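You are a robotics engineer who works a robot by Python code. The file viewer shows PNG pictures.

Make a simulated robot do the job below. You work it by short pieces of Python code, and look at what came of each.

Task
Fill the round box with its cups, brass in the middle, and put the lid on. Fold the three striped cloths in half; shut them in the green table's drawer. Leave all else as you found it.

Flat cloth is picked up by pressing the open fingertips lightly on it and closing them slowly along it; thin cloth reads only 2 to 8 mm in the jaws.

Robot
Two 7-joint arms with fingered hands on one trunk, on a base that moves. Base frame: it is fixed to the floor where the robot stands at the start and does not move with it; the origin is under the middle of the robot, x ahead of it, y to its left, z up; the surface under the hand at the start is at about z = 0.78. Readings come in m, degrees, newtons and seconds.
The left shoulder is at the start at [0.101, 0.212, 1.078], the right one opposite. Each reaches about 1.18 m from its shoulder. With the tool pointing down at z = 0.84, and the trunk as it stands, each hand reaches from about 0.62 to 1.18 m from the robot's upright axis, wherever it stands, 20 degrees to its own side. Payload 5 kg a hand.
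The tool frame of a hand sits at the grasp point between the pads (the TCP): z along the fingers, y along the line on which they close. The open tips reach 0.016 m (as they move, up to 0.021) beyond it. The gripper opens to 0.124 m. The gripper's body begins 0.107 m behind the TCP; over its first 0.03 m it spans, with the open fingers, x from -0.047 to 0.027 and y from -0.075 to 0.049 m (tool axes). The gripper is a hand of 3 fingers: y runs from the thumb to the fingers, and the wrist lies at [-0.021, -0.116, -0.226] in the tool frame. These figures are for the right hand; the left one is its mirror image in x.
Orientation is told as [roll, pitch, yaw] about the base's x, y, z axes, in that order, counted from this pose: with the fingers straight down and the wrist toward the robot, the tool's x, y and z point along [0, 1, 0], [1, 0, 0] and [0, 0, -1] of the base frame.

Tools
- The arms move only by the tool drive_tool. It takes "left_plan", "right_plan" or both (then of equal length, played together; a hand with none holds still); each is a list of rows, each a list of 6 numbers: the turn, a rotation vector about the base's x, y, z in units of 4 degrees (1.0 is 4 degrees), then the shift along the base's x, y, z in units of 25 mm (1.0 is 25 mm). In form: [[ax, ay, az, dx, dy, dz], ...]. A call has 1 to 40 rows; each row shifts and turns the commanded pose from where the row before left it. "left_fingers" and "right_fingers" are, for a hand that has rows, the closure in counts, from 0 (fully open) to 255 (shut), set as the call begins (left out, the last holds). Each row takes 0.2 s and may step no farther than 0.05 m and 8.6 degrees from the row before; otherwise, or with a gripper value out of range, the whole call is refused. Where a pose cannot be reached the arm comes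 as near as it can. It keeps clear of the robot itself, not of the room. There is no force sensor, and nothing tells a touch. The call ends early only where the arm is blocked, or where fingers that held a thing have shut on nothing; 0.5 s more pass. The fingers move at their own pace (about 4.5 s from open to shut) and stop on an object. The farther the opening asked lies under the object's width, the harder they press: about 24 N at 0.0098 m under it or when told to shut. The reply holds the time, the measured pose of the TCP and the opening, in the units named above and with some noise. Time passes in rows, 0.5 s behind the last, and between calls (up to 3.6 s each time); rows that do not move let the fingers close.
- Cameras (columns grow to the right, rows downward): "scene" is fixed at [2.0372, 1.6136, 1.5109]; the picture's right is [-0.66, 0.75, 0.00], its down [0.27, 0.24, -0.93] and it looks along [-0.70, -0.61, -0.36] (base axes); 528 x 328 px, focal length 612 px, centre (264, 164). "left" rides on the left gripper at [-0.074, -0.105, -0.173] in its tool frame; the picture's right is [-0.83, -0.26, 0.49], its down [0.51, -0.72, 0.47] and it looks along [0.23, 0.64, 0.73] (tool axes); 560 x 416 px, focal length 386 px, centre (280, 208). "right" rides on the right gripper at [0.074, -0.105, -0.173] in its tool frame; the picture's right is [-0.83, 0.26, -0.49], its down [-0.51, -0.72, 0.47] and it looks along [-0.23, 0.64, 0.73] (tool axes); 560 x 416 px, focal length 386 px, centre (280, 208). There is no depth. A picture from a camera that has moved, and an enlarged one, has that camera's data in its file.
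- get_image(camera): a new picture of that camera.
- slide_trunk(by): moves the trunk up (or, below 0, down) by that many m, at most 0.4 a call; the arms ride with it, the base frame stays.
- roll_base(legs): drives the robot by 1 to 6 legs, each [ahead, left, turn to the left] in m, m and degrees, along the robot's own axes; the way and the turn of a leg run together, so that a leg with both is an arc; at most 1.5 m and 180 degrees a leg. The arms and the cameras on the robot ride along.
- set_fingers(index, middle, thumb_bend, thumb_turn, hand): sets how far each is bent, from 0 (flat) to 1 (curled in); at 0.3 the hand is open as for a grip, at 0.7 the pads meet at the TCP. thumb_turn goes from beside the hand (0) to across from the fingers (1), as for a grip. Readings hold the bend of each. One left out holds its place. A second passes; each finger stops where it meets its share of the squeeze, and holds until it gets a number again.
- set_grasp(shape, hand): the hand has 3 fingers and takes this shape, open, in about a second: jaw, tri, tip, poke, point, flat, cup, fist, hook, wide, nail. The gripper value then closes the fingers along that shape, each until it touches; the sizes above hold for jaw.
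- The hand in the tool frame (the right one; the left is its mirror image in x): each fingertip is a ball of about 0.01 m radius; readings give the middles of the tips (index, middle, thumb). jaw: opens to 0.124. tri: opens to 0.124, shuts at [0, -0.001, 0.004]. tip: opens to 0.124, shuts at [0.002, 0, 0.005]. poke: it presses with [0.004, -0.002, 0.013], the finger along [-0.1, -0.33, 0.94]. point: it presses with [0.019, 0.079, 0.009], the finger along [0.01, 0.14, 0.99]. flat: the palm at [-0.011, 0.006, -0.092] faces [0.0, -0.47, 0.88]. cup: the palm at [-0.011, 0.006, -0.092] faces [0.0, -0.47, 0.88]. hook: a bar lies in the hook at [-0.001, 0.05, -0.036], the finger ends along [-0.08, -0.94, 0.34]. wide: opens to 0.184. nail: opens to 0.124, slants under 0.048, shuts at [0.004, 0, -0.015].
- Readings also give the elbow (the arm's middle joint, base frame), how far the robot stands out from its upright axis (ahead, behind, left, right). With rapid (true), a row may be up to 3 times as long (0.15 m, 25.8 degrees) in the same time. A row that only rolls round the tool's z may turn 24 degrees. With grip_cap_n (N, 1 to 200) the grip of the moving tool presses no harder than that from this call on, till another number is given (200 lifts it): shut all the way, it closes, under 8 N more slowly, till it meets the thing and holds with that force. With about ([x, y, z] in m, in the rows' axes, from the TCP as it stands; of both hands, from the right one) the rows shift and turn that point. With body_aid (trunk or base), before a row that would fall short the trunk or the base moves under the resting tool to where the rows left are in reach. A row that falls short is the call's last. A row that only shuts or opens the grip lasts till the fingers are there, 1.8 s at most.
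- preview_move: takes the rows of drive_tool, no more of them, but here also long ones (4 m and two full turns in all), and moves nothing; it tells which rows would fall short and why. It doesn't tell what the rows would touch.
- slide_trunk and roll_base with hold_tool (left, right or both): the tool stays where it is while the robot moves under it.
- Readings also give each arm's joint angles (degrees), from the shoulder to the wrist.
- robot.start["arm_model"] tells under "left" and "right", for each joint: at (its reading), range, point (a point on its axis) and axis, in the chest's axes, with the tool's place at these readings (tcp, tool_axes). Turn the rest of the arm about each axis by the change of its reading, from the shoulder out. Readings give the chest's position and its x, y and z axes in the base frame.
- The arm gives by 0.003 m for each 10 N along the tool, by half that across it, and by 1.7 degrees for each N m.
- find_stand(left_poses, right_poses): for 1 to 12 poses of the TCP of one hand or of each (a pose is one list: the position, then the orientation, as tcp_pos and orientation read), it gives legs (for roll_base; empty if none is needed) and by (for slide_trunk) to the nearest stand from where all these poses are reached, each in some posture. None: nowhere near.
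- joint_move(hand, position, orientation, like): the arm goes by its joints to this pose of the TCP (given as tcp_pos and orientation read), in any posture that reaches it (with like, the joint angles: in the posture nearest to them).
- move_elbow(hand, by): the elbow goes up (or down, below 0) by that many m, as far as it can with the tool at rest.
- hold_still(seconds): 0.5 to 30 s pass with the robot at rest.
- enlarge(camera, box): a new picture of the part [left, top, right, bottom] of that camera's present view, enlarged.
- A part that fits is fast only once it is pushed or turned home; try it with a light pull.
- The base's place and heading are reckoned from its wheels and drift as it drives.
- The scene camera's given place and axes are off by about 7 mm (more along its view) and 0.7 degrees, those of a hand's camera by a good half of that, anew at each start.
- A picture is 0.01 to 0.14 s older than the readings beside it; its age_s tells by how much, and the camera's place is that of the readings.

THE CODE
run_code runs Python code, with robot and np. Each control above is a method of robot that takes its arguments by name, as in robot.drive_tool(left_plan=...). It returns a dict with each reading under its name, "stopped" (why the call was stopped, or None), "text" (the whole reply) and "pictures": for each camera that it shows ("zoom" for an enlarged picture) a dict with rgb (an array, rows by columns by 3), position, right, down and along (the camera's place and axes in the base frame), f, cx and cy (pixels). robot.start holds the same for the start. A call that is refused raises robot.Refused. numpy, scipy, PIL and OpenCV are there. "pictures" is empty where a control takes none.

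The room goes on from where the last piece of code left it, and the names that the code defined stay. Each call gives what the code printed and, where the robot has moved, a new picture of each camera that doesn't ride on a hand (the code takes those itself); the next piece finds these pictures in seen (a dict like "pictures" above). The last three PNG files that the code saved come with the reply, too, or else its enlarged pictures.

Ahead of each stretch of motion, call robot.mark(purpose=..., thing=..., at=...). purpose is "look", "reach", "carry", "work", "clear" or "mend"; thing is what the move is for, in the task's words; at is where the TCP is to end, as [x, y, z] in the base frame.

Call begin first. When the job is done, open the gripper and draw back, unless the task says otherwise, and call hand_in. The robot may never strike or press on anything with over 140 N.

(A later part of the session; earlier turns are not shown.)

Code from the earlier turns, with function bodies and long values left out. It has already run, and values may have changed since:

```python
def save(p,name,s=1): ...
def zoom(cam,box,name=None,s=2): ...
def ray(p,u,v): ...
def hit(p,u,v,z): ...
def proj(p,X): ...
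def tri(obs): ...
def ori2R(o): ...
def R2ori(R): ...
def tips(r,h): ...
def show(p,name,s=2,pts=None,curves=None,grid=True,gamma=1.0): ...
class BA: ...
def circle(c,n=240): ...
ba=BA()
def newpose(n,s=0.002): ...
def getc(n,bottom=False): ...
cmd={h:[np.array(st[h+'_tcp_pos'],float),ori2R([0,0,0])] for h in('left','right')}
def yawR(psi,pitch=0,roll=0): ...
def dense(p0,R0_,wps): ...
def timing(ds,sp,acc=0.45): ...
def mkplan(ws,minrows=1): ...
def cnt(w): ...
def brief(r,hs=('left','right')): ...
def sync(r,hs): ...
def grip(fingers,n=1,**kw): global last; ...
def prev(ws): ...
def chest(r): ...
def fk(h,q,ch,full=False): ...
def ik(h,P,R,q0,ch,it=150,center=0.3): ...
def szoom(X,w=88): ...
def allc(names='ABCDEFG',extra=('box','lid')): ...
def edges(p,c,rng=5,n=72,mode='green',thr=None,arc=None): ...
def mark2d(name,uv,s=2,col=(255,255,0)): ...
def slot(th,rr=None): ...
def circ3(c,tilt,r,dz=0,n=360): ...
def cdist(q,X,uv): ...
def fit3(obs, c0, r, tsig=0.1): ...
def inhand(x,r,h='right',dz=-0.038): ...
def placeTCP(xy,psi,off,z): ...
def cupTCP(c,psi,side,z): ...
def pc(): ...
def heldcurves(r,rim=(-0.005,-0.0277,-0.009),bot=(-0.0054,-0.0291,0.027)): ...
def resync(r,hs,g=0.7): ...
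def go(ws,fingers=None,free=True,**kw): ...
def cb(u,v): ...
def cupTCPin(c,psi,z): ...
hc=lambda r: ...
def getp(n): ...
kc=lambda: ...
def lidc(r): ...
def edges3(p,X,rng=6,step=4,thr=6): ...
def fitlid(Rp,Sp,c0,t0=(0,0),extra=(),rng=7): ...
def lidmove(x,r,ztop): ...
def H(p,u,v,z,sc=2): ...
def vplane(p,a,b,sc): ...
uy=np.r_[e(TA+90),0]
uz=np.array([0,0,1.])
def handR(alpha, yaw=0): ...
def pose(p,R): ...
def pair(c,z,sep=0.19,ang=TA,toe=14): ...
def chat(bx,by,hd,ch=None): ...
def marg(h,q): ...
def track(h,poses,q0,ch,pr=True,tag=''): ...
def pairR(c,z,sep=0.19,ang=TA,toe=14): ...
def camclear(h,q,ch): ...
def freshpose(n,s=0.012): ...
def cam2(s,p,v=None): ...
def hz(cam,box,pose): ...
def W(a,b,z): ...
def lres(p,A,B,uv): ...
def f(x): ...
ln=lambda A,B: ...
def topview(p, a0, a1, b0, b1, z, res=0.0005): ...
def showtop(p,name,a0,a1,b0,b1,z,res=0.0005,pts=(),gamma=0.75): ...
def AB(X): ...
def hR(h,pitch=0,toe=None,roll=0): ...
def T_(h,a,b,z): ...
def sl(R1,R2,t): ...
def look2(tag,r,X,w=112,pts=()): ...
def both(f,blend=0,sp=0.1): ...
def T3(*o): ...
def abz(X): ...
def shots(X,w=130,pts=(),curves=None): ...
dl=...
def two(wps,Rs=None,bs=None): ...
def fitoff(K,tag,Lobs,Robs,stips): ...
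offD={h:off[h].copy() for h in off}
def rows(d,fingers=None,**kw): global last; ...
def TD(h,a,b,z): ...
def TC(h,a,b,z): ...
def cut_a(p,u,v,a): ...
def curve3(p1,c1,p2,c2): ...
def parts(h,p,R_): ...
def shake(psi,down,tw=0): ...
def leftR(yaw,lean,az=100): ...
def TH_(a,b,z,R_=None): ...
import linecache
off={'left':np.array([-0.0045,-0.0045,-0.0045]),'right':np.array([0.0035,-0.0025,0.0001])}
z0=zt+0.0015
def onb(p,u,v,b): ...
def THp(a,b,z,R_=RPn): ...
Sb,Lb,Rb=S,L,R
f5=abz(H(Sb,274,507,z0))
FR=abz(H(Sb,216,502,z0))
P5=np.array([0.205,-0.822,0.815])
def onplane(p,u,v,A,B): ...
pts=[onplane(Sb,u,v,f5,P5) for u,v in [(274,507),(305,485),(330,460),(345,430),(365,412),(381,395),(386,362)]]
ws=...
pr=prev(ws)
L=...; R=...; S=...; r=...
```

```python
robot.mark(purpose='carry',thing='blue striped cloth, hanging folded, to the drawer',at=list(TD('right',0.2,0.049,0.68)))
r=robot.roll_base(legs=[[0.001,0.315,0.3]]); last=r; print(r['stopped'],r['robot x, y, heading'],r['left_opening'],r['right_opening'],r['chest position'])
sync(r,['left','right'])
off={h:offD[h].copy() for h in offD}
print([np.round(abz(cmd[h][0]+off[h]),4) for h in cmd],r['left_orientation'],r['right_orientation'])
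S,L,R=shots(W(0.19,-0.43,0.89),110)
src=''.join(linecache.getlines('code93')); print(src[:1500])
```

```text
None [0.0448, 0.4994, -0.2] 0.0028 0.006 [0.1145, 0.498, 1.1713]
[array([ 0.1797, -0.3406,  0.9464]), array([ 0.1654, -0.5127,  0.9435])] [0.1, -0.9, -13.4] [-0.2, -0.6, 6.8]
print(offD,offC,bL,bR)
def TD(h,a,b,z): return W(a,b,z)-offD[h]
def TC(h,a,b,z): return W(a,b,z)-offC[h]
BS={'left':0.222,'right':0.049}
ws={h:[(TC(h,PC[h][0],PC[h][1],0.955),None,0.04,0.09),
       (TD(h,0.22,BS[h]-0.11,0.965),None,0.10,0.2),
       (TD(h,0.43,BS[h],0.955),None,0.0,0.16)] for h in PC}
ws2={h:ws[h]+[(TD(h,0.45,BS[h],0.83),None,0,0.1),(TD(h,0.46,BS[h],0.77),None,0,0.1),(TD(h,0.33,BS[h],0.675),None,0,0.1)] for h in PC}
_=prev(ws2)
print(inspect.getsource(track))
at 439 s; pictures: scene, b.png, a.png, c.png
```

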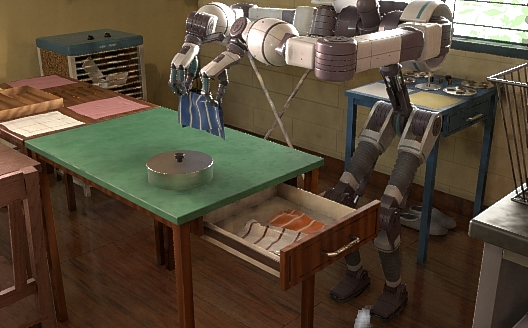

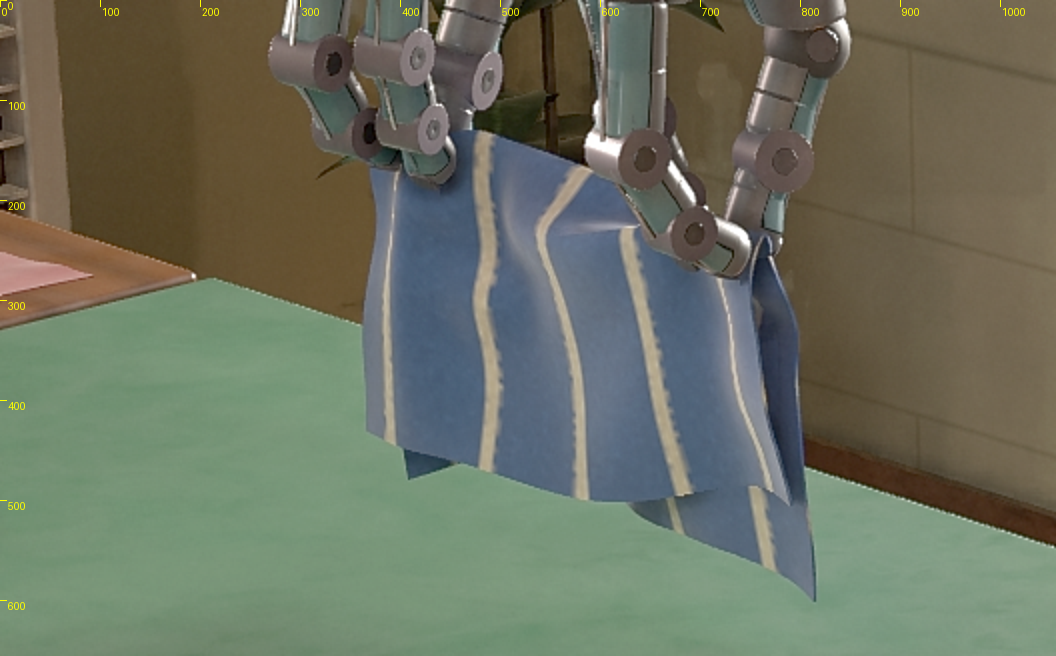

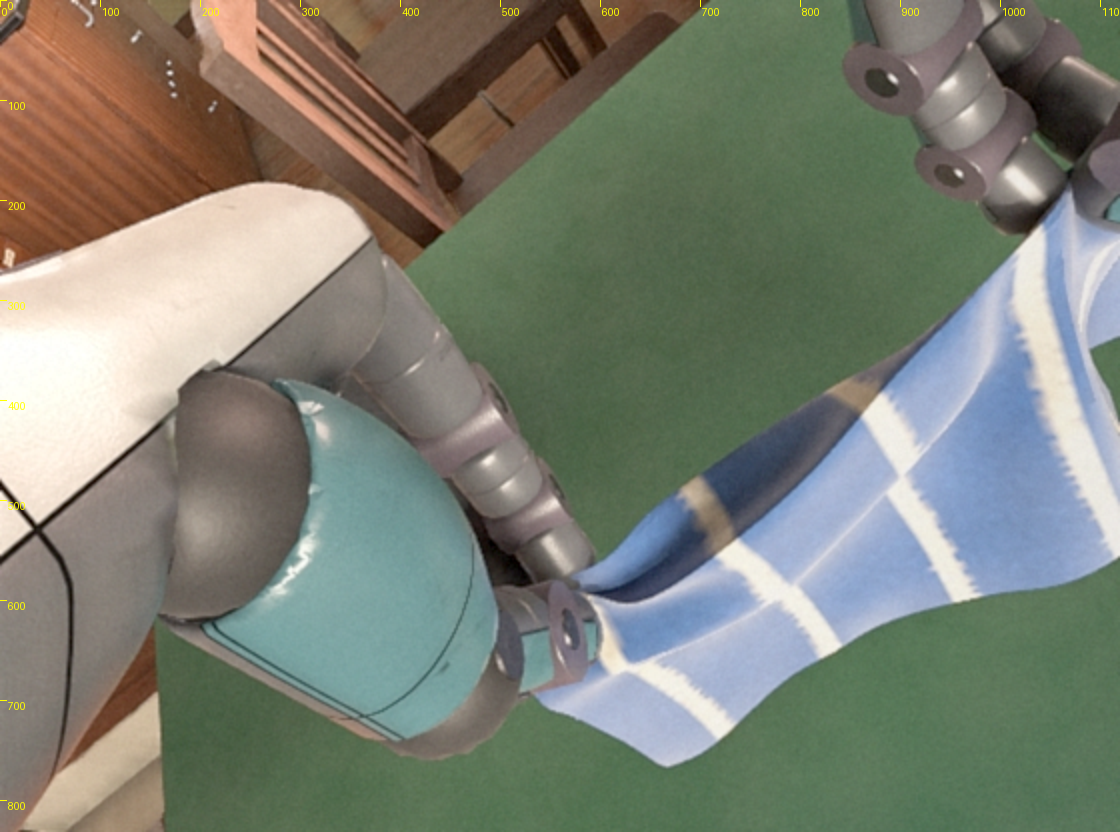

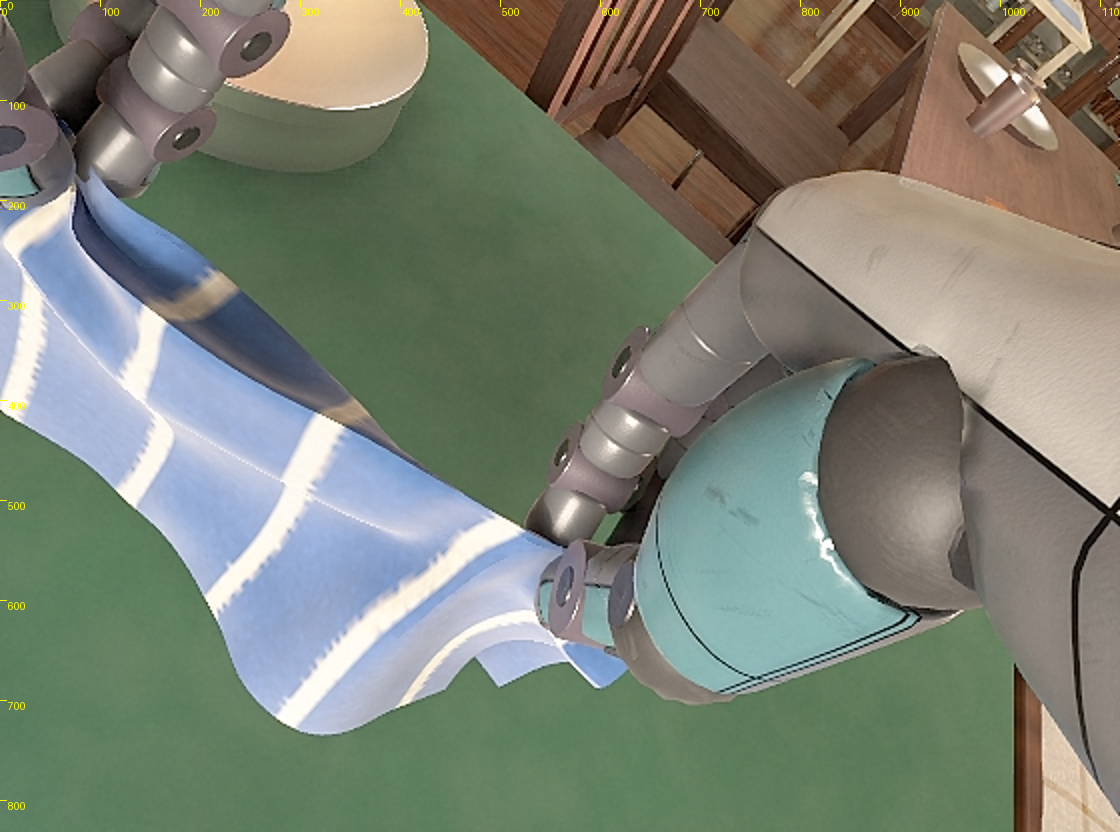

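```python
Sb,Lb,Rb=S,L,R
for nm,o in {'n1':[(Lb,718,738),(Rb,12,412),(Sb,770,568)],'n2':[(Lb,828,655),(Rb,128,500),(Sb,678,533)],'n3':[(Lb,965,600),(Rb,215,608)],'n4':[(Lb,1120,562),(Rb,288,725)],'NL':[(Lb,668,768),(Sb,815,602)],
  'NR?a':[(Rb,447,688),(Sb,408,479)],'NR?b':[(Rb,500,687),(Sb,408,479)],'FR?a':[(Rb,447,688),(Sb,367,432)],'FR?b':[(Rb,500,687),(Sb,367,432)]}.items():
    X,er=T3(*o); print(nm,np.round(abz(X),4),er)
def ona(p,u,v,a):
    X0=abz(H(p,u,v,0.78)); X1=abz(H(p,u,v,0.9)); t=(a-X0[0])/(X1[0]-X0[0]); return X0+t*(X1-X0)
for nm,(u,v) in dict(FL=(790,502),f1=(770,488),f2=(684,495),f3=(582,499),f4=(487,470),f5=(390,443),FR=(367,432)).items(): print(nm,[np.round(ona(Sb,u,v,a),3) for a in (0.17,0.19,0.21)])
Sd=szoom(W(0.32,0.12,0.67),110); show(ba.cam(Sd),'b.png',gamma=0.6,curves=dl)
showtop(Sd,'a.png',0.12,0.5,-0.05,0.30,0.662)
```

```text
n1 [ 0.1628 -0.3343  0.8146] [2.8 2.9 0.9]
n2 [ 0.1625 -0.3861  0.816 ] [3.2 3.4 0.6]
n3 [ 0.1538 -0.4362  0.8042] [3.2 3.2]
n4 [ 0.1369 -0.4849  0.7984] [2.7 2.7]
NL [ 0.1676 -0.3071  0.8098] [0.8 0.8]
NR?a [ 0.1776 -0.5275  0.8087] [0.4 0.4]
NR?b [ 0.1814 -0.5377  0.8122] [10.2 10.2]
FR?a [ 0.1803 -0.5322  0.8229] [11. 11.]
FR?b [ 0.1841 -0.5425  0.8256] [0.8 0.8]
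FL [array([ 0.17 , -0.315,  0.847]), array([ 0.19 , -0.293,  0.857]), array([ 0.21 , -0.27 ,  0.867])]
f1 [array([ 0.17 , -0.326,  0.849]), array([ 0.19 , -0.303,  0.859]), array([ 0.21 , -0.28 ,  0.869])]
f2 [array([ 0.17 , -0.374,  0.836]), array([ 0.19 , -0.35 ,  0.846]), array([ 0.21 , -0.327,  0.856])]
f3 [array([ 0.17 , -0.433,  0.821]), array([ 0.19 , -0.408,  0.831]), array([ 0.21 , -0.384,  0.841])]
f4 [array([ 0.17 , -0.489,  0.819]), array([ 0.19 , -0.464,  0.83 ]), array([ 0.21 , -0.438,  0.84 ])]
f5 [array([ 0.17 , -0.548,  0.817]), array([ 0.19 , -0.522,  0.827]), array([ 0.21 , -0.496,  0.838])]
FR [array([ 0.17 , -0.562,  0.818]), array([ 0.19 , -0.536,  0.829]), array([ 0.21 , -0.51 ,  0.839])]
at 439 s; pictures: b.png, a.png
```

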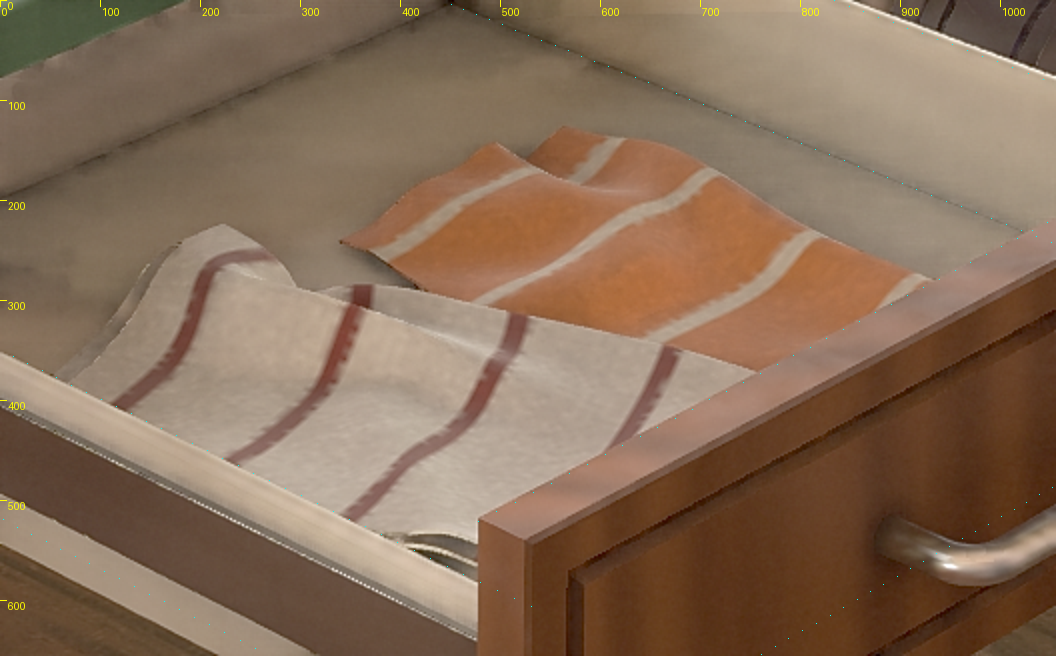

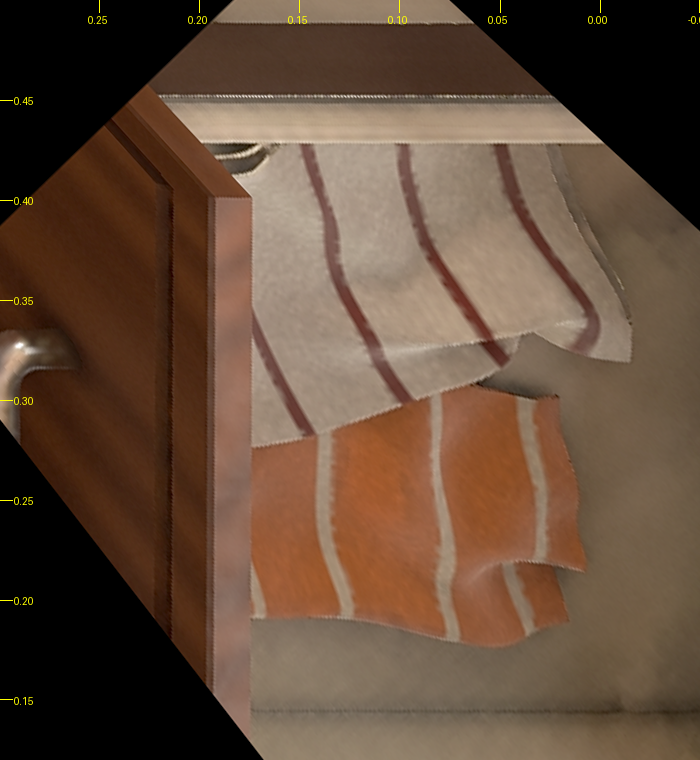

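```python
BS={'left':0.224,'right':0.051}
RD={h:hR(h,-0.8) for h in BS}
da={'left':0.0,'right':-0.008}
ws={h:[(TD(h,0.215+da[h],BS[h]-0.12,0.955),RD[h],0.10,0.2),
       (TD(h,0.32+da[h],BS[h],0.945),None,0.03,0.14),
       (TD(h,0.322+da[h],BS[h],0.83),None,0,0.10)] for h in BS}
LAY={'left':[(0.305,0.795),(0.295,0.765),(0.27,0.735),(0.205,0.686)],'right':[(0.297,0.797),(0.280,0.775),(0.25,0.738),(0.194,0.684)]}
pr=prev({h:ws[h]+[(TD(h,a_,BS[h],z_),None) for a_,z_ in LAY[h]] for h in ws})
if 'every row is in reach' in pr['text']:
    r=go(ws,post=3)
    print(r['left_opening'],r['right_opening'],r['left_elbow'],r['right_elbow'])
    S,L,R=shots(W(0.30,0.13,0.75),140,curves=dl)
```

```text
every row is in reach
left fingertips at the last pose, as now bent (base frame): [[0.691, 0.731, 0.684], [0.696, 0.751, 0.685], [0.673, 0.742, 0.686]]
right fingertips at the last pose, as now bent (base frame): [[0.676, 0.574, 0.681], [0.679, 0.55, 0.683], [0.661, 0.562, 0.683]]
left pos [0.8029, 0.731, 0.8331] ori [0.3, -0.9, -13.4] open 0.0022 err [0.3 0.1 0.4] q [111.0, 60.2, -88.8, 112.3, 53.4, -56.5, 49.0]
right pos [0.7831, 0.5562, 0.8302] ori [-0.2, -0.9, 6.4] open 0.006 err [-0.5 -0.3 -0.1] q [123.7, 26.4, -104.8, 108.6, -132.7, 70.7, -92.5]
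t 444.7 stopped None
0.0022 0.006 [0.397, 1.106, 1.1079] [0.574, 0.1031, 1.161]
at 445 s; pictures: scene, b.png, a.png, c.png
```

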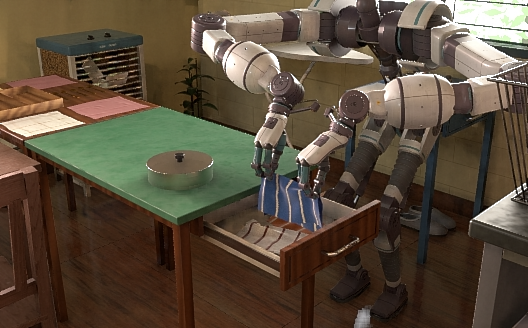

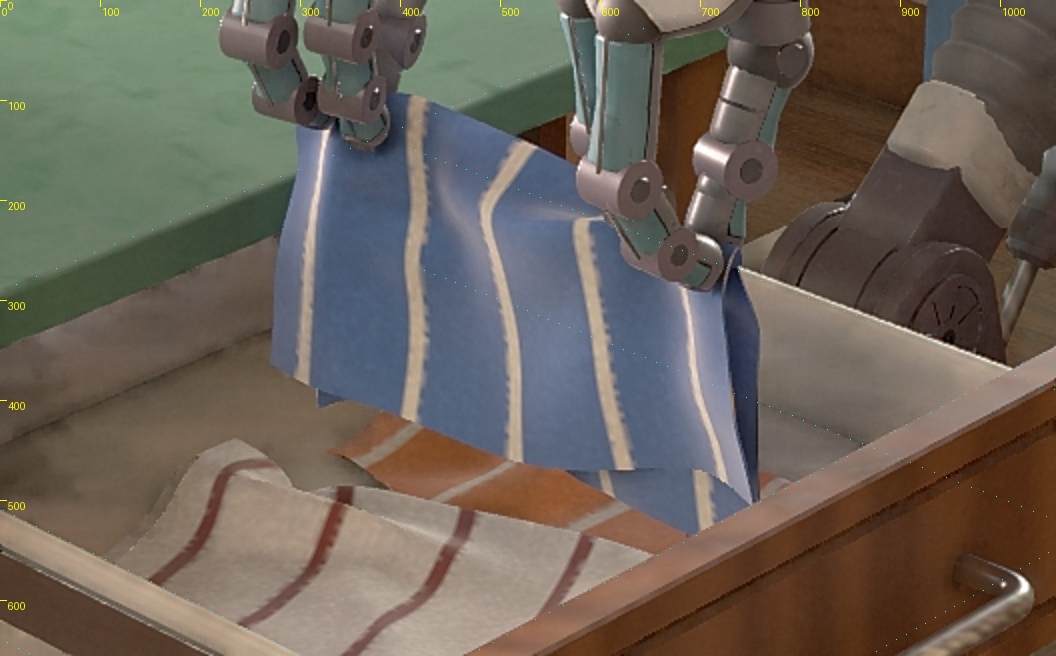

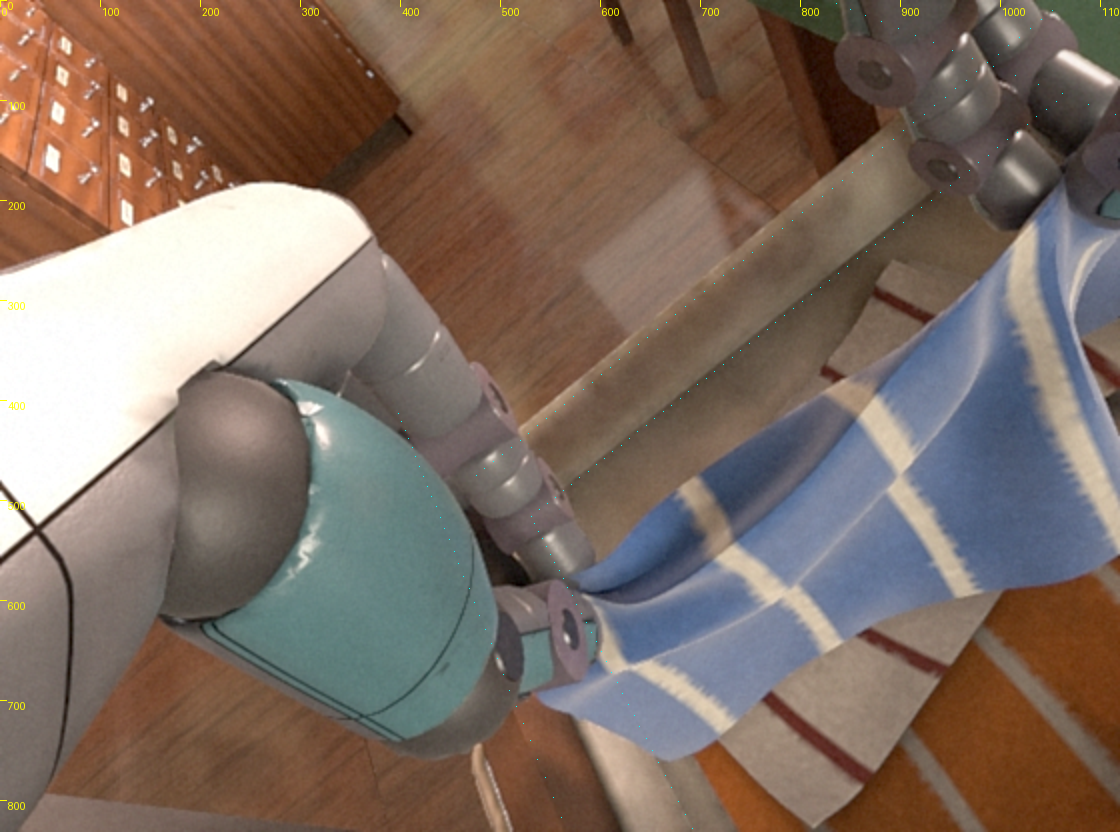

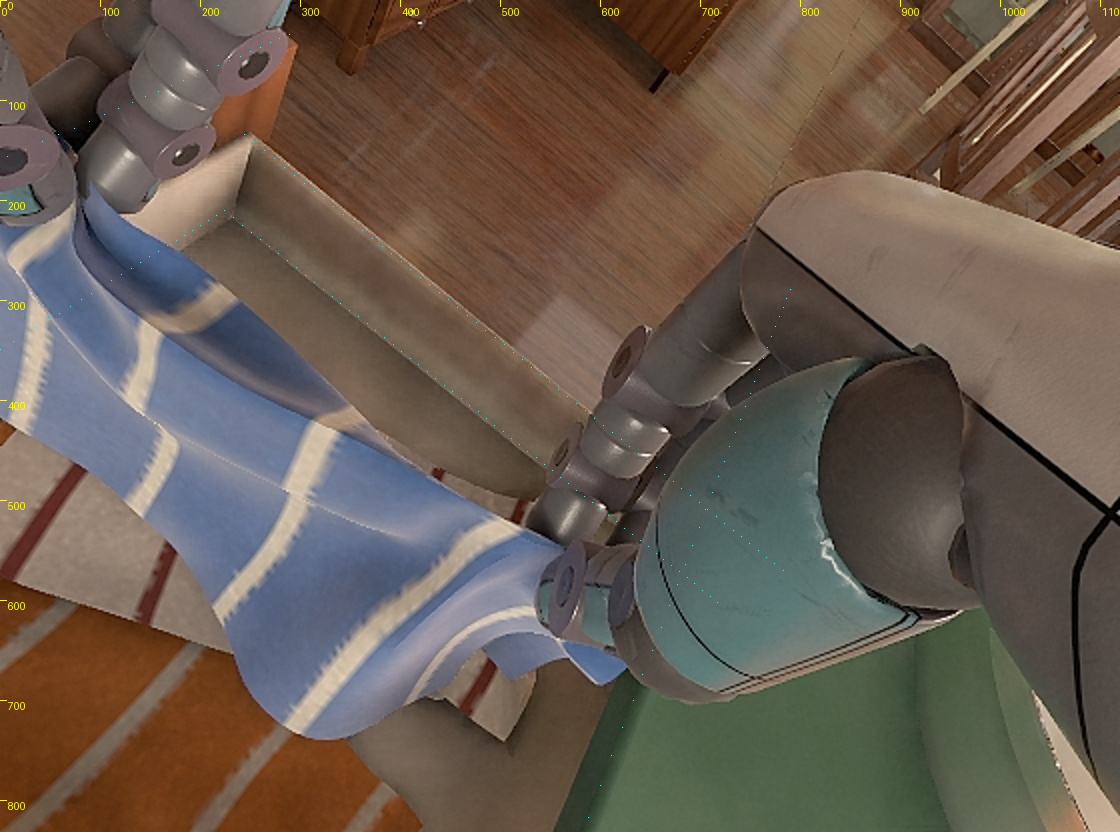

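```python
robot.mark(purpose='work',thing='blue striped cloth (lay it down folded in the drawer)',at=list(TD('right',0.194,0.051,0.684)))
L1={'left':[(0.319,0.812),(0.299,0.786),(0.296,0.767)],'right':[(0.311,0.812),(0.291,0.787),(0.283,0.772)]}
ws={h:[(TD(h,a_,BS[h],z_),None,0.004 if i<2 else 0,0.045) for i,(a_,z_) in enumerate(L1[h])] for h in BS}
r=go(ws,post=1)
S,L,R=shots(W(0.30,0.13,0.71),115,curves=dl)
```

```text
left pos [0.7764, 0.7323, 0.7697] ori [0.3, -0.9, -13.5] open 0.0022 err [-0.3 -0.3  0. ] q [105.7, 61.2, -90.9, 113.9, 45.8, -53.0, 53.6]
right pos [0.7531, 0.5584, 0.7725] ori [-0.2, -0.9, 6.4] open 0.006 err [ 0.4 -0.1  0.2] q [119.6, 25.8, -107.6, 110.6, -139.1, 71.0, -87.4]
t 447.6 stopped None
at 448 s; pictures: scene, b.png, a.png, c.png
```

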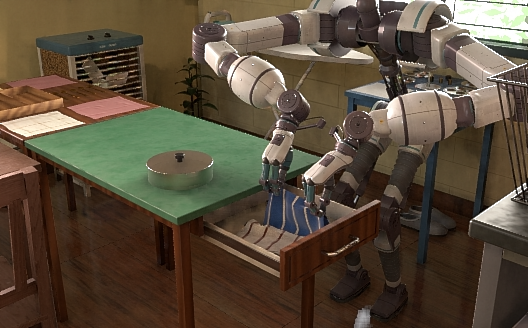

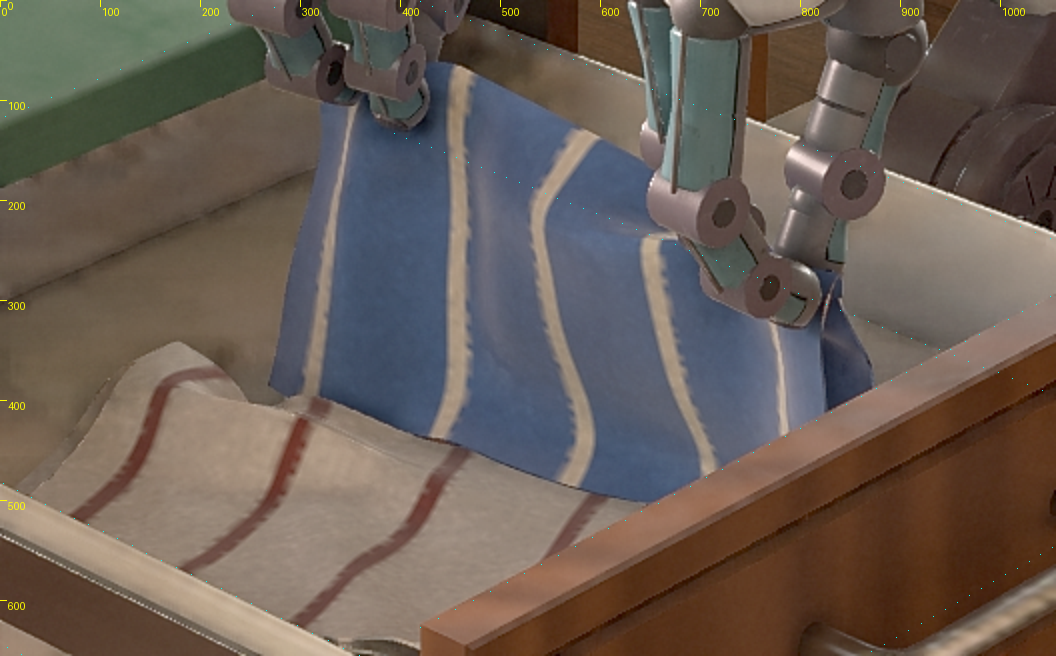

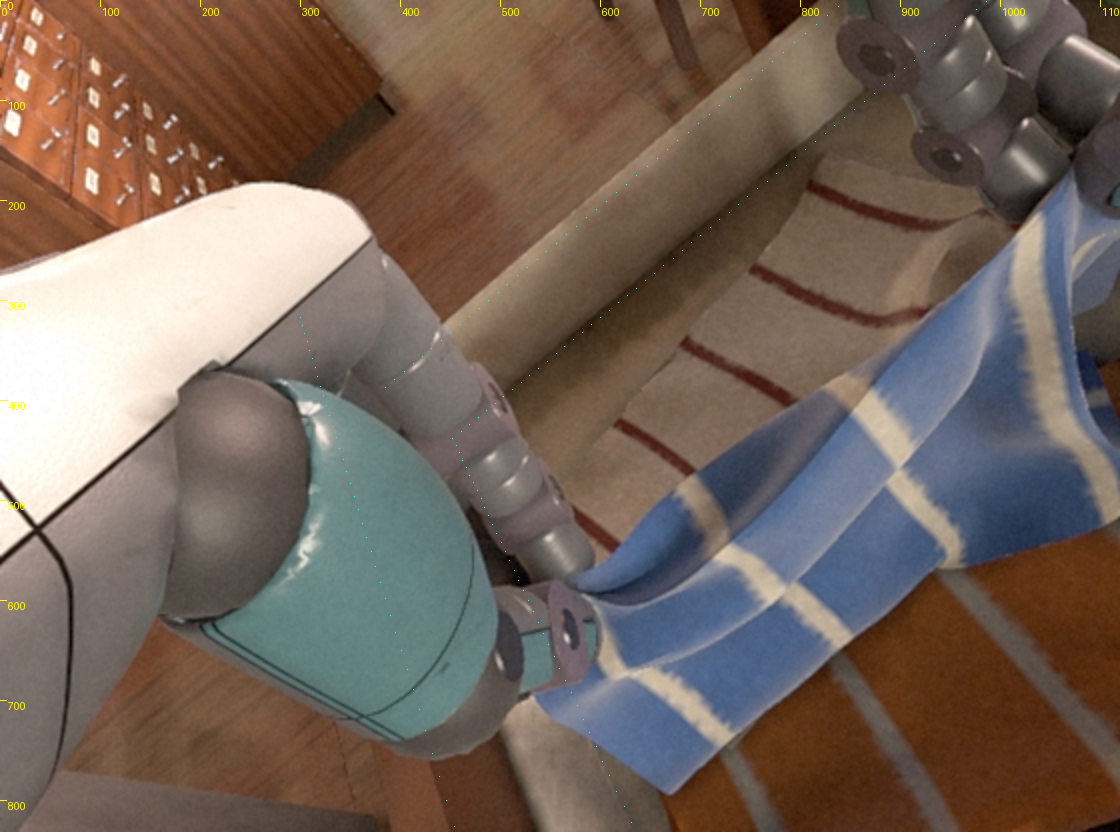

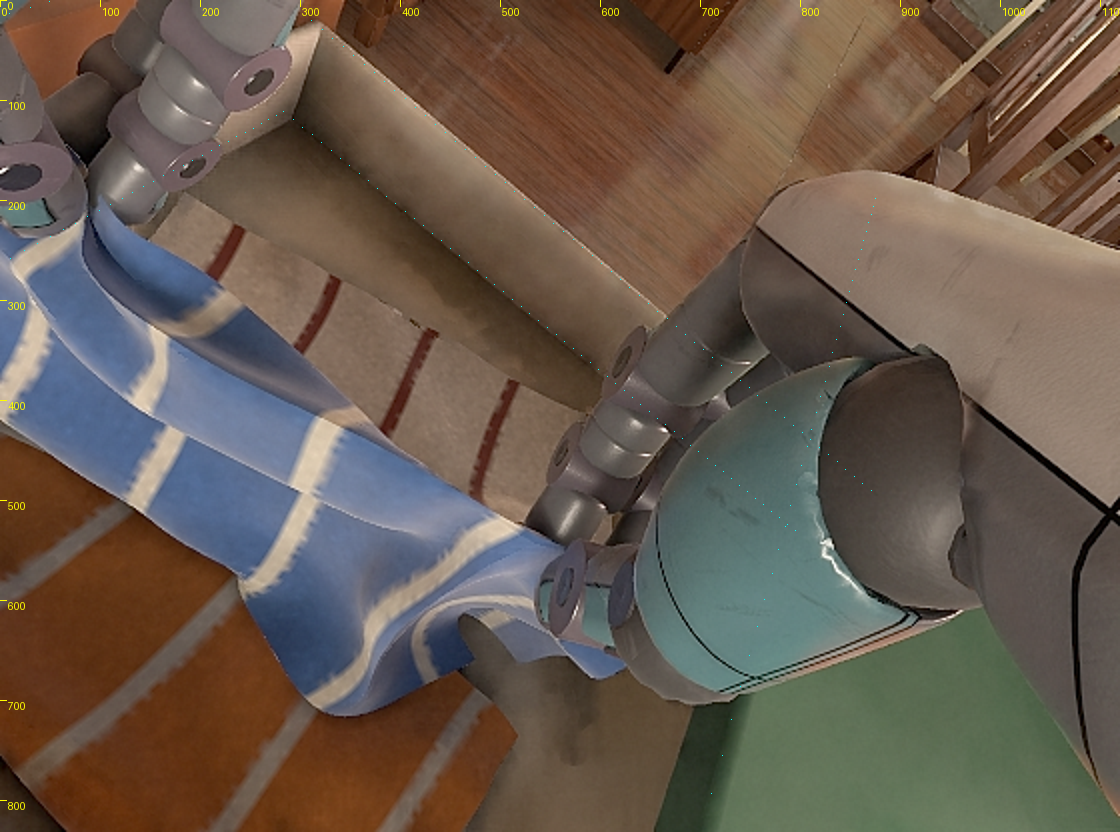

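```python
Sb,Lb,Rb=S,L,R
for nm,o in {'n1':[(Lb,724,747),(Rb,0,405)],'n2':[(Lb,840,645),(Rb,137,507)],'n3':[(Lb,950,565),(Rb,250,592)],'n4':[(Lb,1120,520),(Rb,312,700)],'k2':[(Lb,785,592),(Rb,158,420)],'k3':[(Lb,897,472),(Rb,305,493)]}.items():
    X,er=T3(*o); print(nm,np.round(abz(X),4),er)
for z in (0.657,0.665,0.675): print(z,'NL',np.round(abz(H(Lb,670,793,z)),3),'NR',np.round(abz(H(Rb,473,662,z)),3),'n5',np.round(abz(H(Rb,432,680,z)),3),'FR',np.round(abz(H(Sb,269,386,z)),3),np.round(abz(H(Rb,519,661,z)),3),'f4',np.round(abz(H(Sb,441,436,z)),3),'f3',np.round(abz(H(Sb,568,486,z)),3))
L=hz('left',[300,220,560,413],'l31'); show(ba.cam(L),'a.png',gamma=0.55)
R=hz('right',[60,200,320,393],'r31'); show(ba.cam(R),'c.png',gamma=0.55)
```

```text
n1 [0.2737 0.2288 0.6523] [2.3 2.3]
n2 [0.2822 0.1747 0.6353] [0.2 0.2]
n3 [0.2875 0.1229 0.6199] [0.5 0.5]
n4 [0.2559 0.0804 0.6573] [0.2 0.2]
k2 [0.2844 0.1765 0.6977] [0.2 0.2]
k3 [0.2917 0.126  0.7036] [0.4 0.4]
0.657 NL [0.268 0.254 0.657] NR [0.302 0.037 0.657] n5 [0.287 0.048 0.657] FR [0.313 0.023 0.657] [0.314 0.021 0.657] f4 [0.3   0.088 0.657] f3 [0.296 0.141 0.657]
0.665 NL [0.265 0.251 0.665] NR [0.298 0.039 0.665] n5 [0.283 0.049 0.665] FR [0.324 0.034 0.665] [0.31  0.023 0.665] f4 [0.311 0.099 0.665] f3 [0.308 0.151 0.665]
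0.675 NL [0.262 0.248 0.675] NR [0.294 0.042 0.675] n5 [0.279 0.051 0.675] FR [0.338 0.048 0.675] [0.305 0.026 0.675] f4 [0.325 0.112 0.675] f3 [0.322 0.163 0.675]
at 448 s; pictures: a.png, c.png
```

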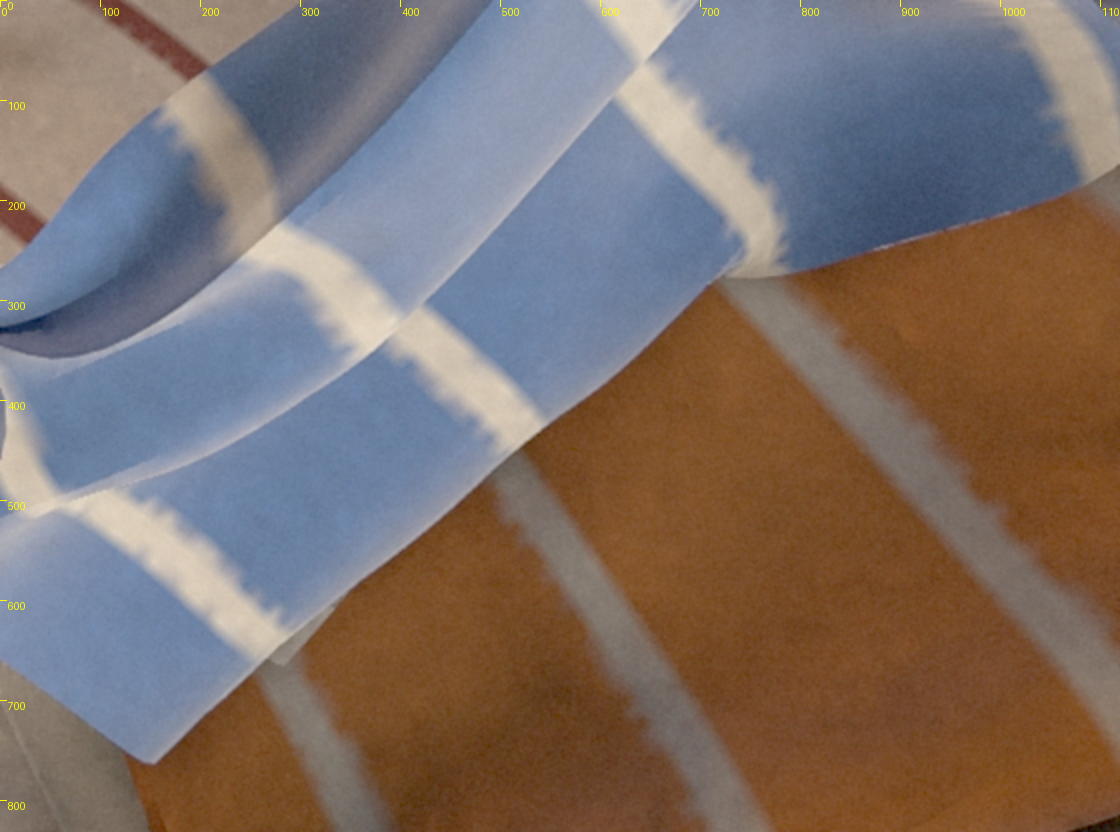

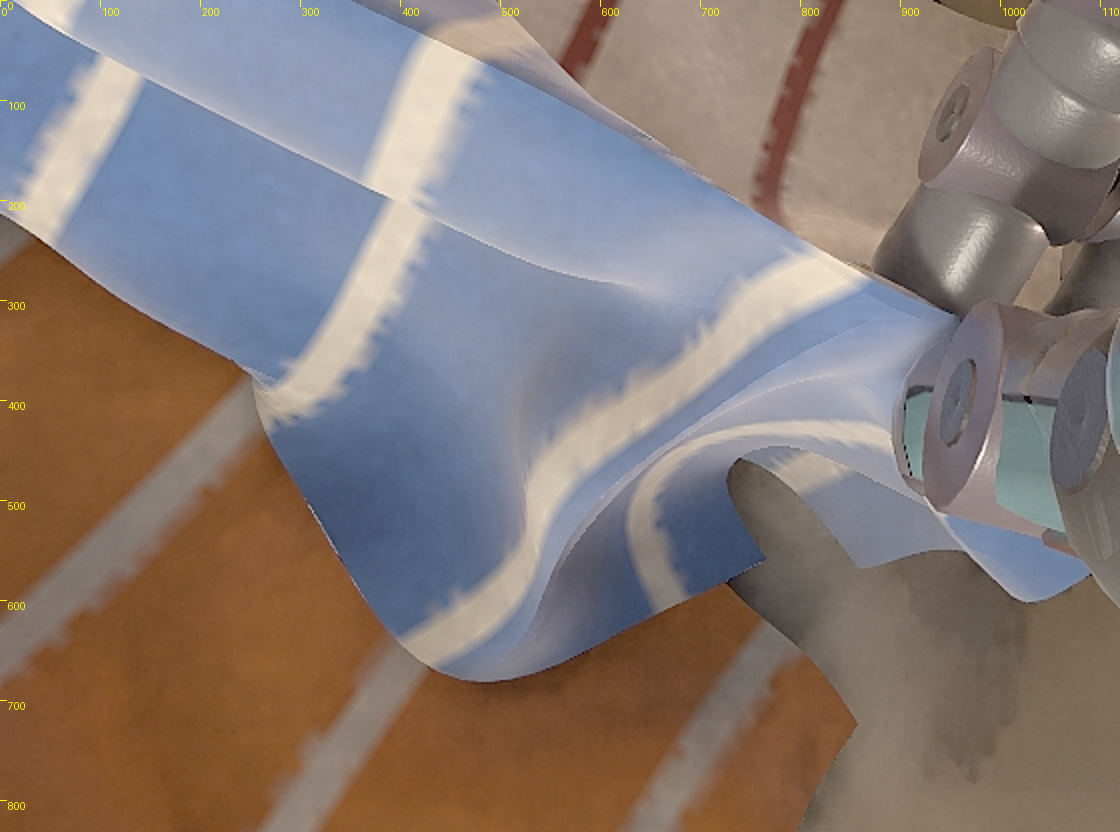

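```python
robot.mark(purpose='mend',thing='blue striped cloth (land its hem again, trailing)',at=list(TD('right',0.268,0.051,0.774)))
L2={'left':[(0.315,0.81),(0.368,0.826),(0.345,0.808),(0.308,0.798),(0.277,0.788)],
    'right':[(0.305,0.812),(0.362,0.828),(0.340,0.811),(0.298,0.802),(0.260,0.790)]}
sp=[0.07,0.07,0.05,0.05,0.05]; bl=[0.02,0.006,0.01,0.01,0]
ws={h:[(TD(h,a_,BS[h],z_),None,bl[i],sp[i]) for i,(a_,z_) in enumerate(L2[h])] for h in BS}
r=go(ws,post=1)
S,L,R=shots(W(0.30,0.13,0.72),115,curves=dl)
```

```text
left pos [0.7581, 0.7342, 0.7911] ori [0.3, -1.0, -13.4] open 0.0022 err [0.4 0.4 0.4] q [106.8, 63.3, -90.3, 117.5, 46.6, -54.9, 54.0]
right pos [0.7299, 0.5599, 0.7904] ori [-0.2, -1.0, 6.4] open 0.006 err [ 0.2 -0.   0.1] q [121.0, 26.3, -107.3, 114.5, -138.5, 73.6, -85.6]
t 451.8 stopped None
at 452 s; pictures: scene, b.png, a.png, c.png
```

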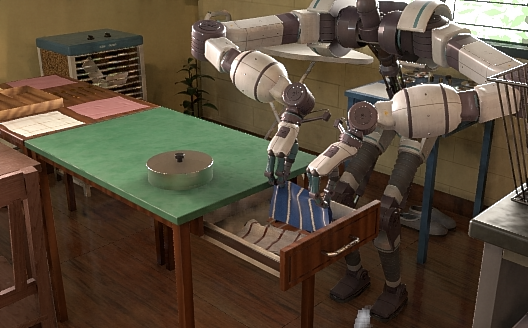

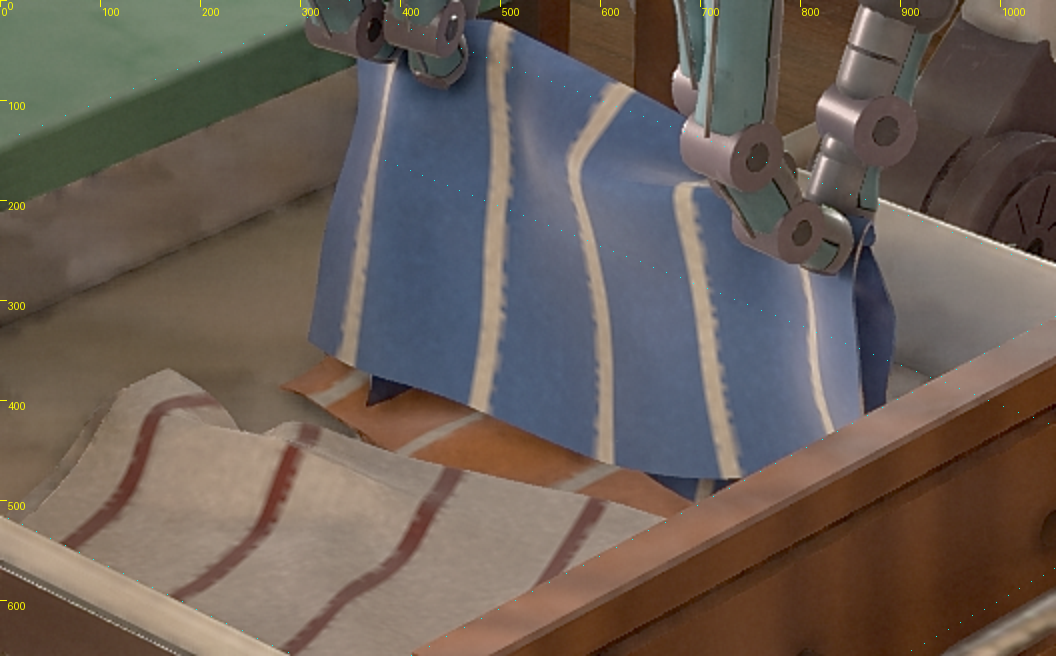

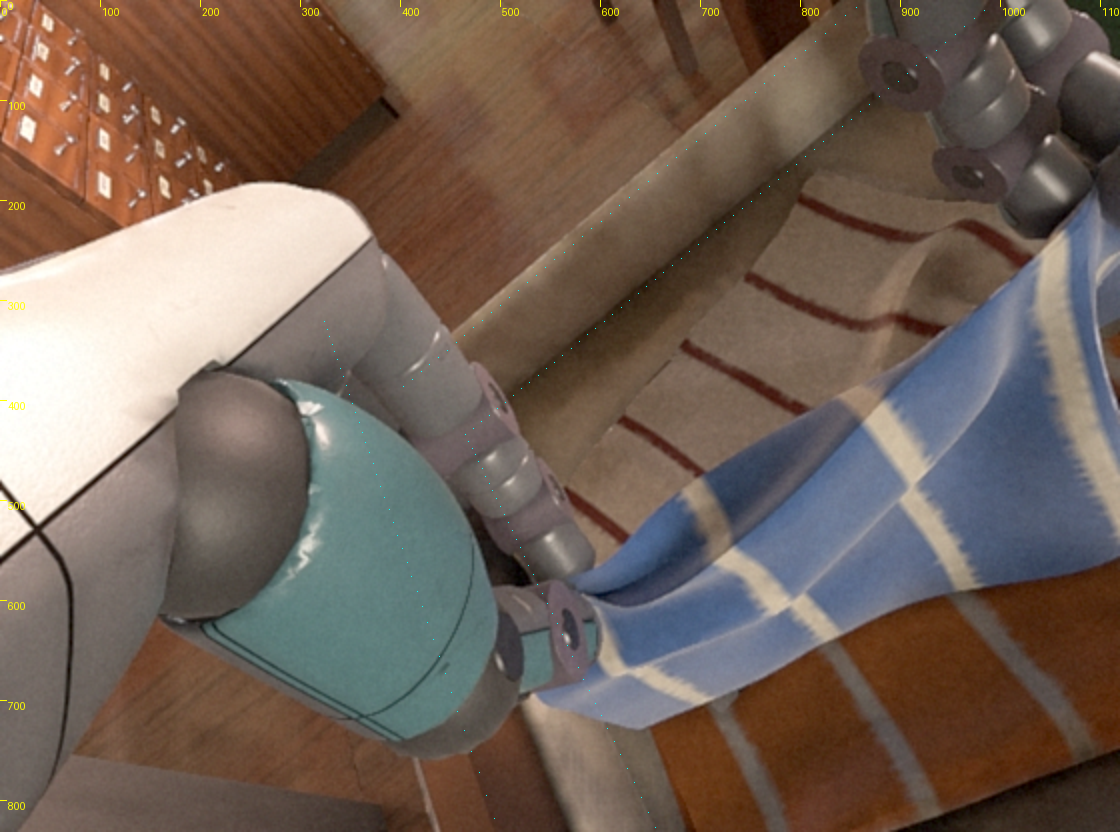

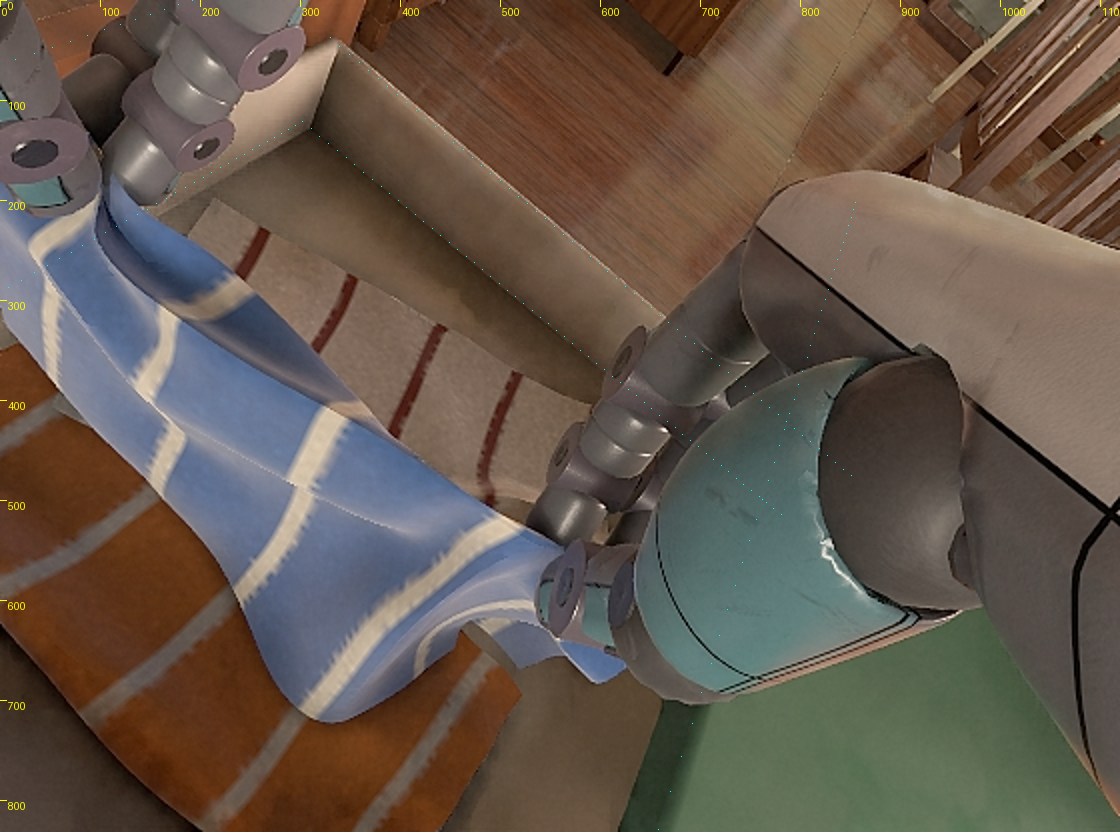

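```python
Sb,Lb,Rb=S,L,R
for nm,o in {'n1':[(Lb,700,700),(Rb,55,378)],'n2':[(Lb,828,640),(Rb,160,490)],'n3':[(Lb,965,590),(Rb,241,597)],'NR':[(Rb,464,632),(Sb,367,405)],'FR':[(Rb,519,667),(Sb,308,343)]}.items():
    X,er=T3(*o); print(nm,np.round(abz(X),4),er)
for z in (0.657,0.665): print(z,'n4',np.round(abz(H(Rb,308,712,z)),3),'n3',np.round(abz(H(Rb,241,597,z)),3),np.round(abz(H(Lb,965,590,z)),3),'n2',np.round(abz(H(Sb,703,497,z)),3),np.round(abz(H(Lb,828,640,z)),3),'n5',np.round(abz(H(Rb,420,675,z)),3),'NL',np.round(abz(H(Lb,638,728,z)),3))
```

```text
n1 [0.2803 0.2328 0.6519] [0.4 0.4]
n2 [0.2768 0.178  0.6334] [0.5 0.5]
n3 [0.2619 0.1245 0.6326] [0.2 0.2]
NR [0.291  0.0468 0.6622] [3.5 3.5]
FR [0.2887 0.0203 0.6742] [1.2 1.2]
0.657 n4 [0.234 0.077 0.657] n3 [0.253 0.123 0.657] [0.254 0.128 0.657] n2 [0.256 0.167 0.657] [0.268 0.177 0.657] n5 [0.27  0.049 0.657] NL [0.284 0.26  0.657]
0.665 n4 [0.232 0.078 0.665] n3 [0.25  0.122 0.665] [0.252 0.129 0.665] n2 [0.267 0.177 0.665] [0.265 0.177 0.665] n5 [0.266 0.051 0.665] NL [0.28  0.257 0.665]
at 452 s; pictures: none, as the robot has not moved
```

```python
RT={'left':hR('left',-10),'right':hR('right',-24)}
L3={'left':[(0.295,0.818),(0.385,0.828),(0.365,0.818),(0.322,0.806),(0.297,0.787),(0.290,0.767)],
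    'right':[(0.280,0.818),(0.378,0.826),(0.355,0.803),(0.305,0.787),(0.272,0.779),(0.262,0.773)]}
sp=[0.08,0.08,0.06,0.05,0.05,0.04]; bl=[0.015,0.006,0.01,0.01,0.005,0]
ws={h:[(TD(h,a_,BS[h],z_),sl(RD[h],RT[h],0.25) if i==0 else RT[h],bl[i],sp[i]) for i,(a_,z_) in enumerate(L3[h])] for h in BS}
pr=prev({h:ws[h]+[(TD(h,0.2,BS[h],0.685),RD[h])] for h in ws})
print([parts(h,*ws[h][-1][:2]) for h in ws])
if 'every row is in reach' in pr['text']:
    r=go(ws,post=1)
    S,L,R=shots(W(0.30,0.13,0.72),115,curves=dl)
```

```text
every row is in reach
left fingertips at the last pose, as now bent (base frame): [[0.686, 0.732, 0.683], [0.691, 0.751, 0.684], [0.668, 0.742, 0.685]]
right fingertips at the last pose, as now bent (base frame): [[0.682, 0.574, 0.682], [0.685, 0.55, 0.684], [0.667, 0.562, 0.684]]
[{'cam': array([0.146, 0.169, 0.917]), 'wrist': array([0.142, 0.265, 0.97 ]), 'thenar_out': array([0.216, 0.271, 0.886]), 'knuck_out': array([0.32 , 0.254, 0.864])}, {'cam': array([0.085, 0.106, 0.884]), 'wrist': array([0.069, 0.01 , 0.934]), 'thenar_out': array([0.161, 0.004, 0.87 ]), 'knuck_out': array([0.267, 0.022, 0.874])}]
left pos [0.7702, 0.7324, 0.7695] ori [1.8, -9.8, -13.8] open 0.0022 err [-0.5 -0.5 -0.2] q [101.3, 63.9, -89.7, 118.5, 30.4, -49.7, 62.3]
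right pos [0.7313, 0.5597, 0.7729] ori [-4.6, -23.8, 7.5] open 0.006 err [-0.4 -0.1 -0.4] q [127.8, 17.3, -127.1, 119.7, -164.1, 83.1, -60.6]
t 457.0 stopped None
at 458 s; pictures: scene, b.png, a.png, c.png
```

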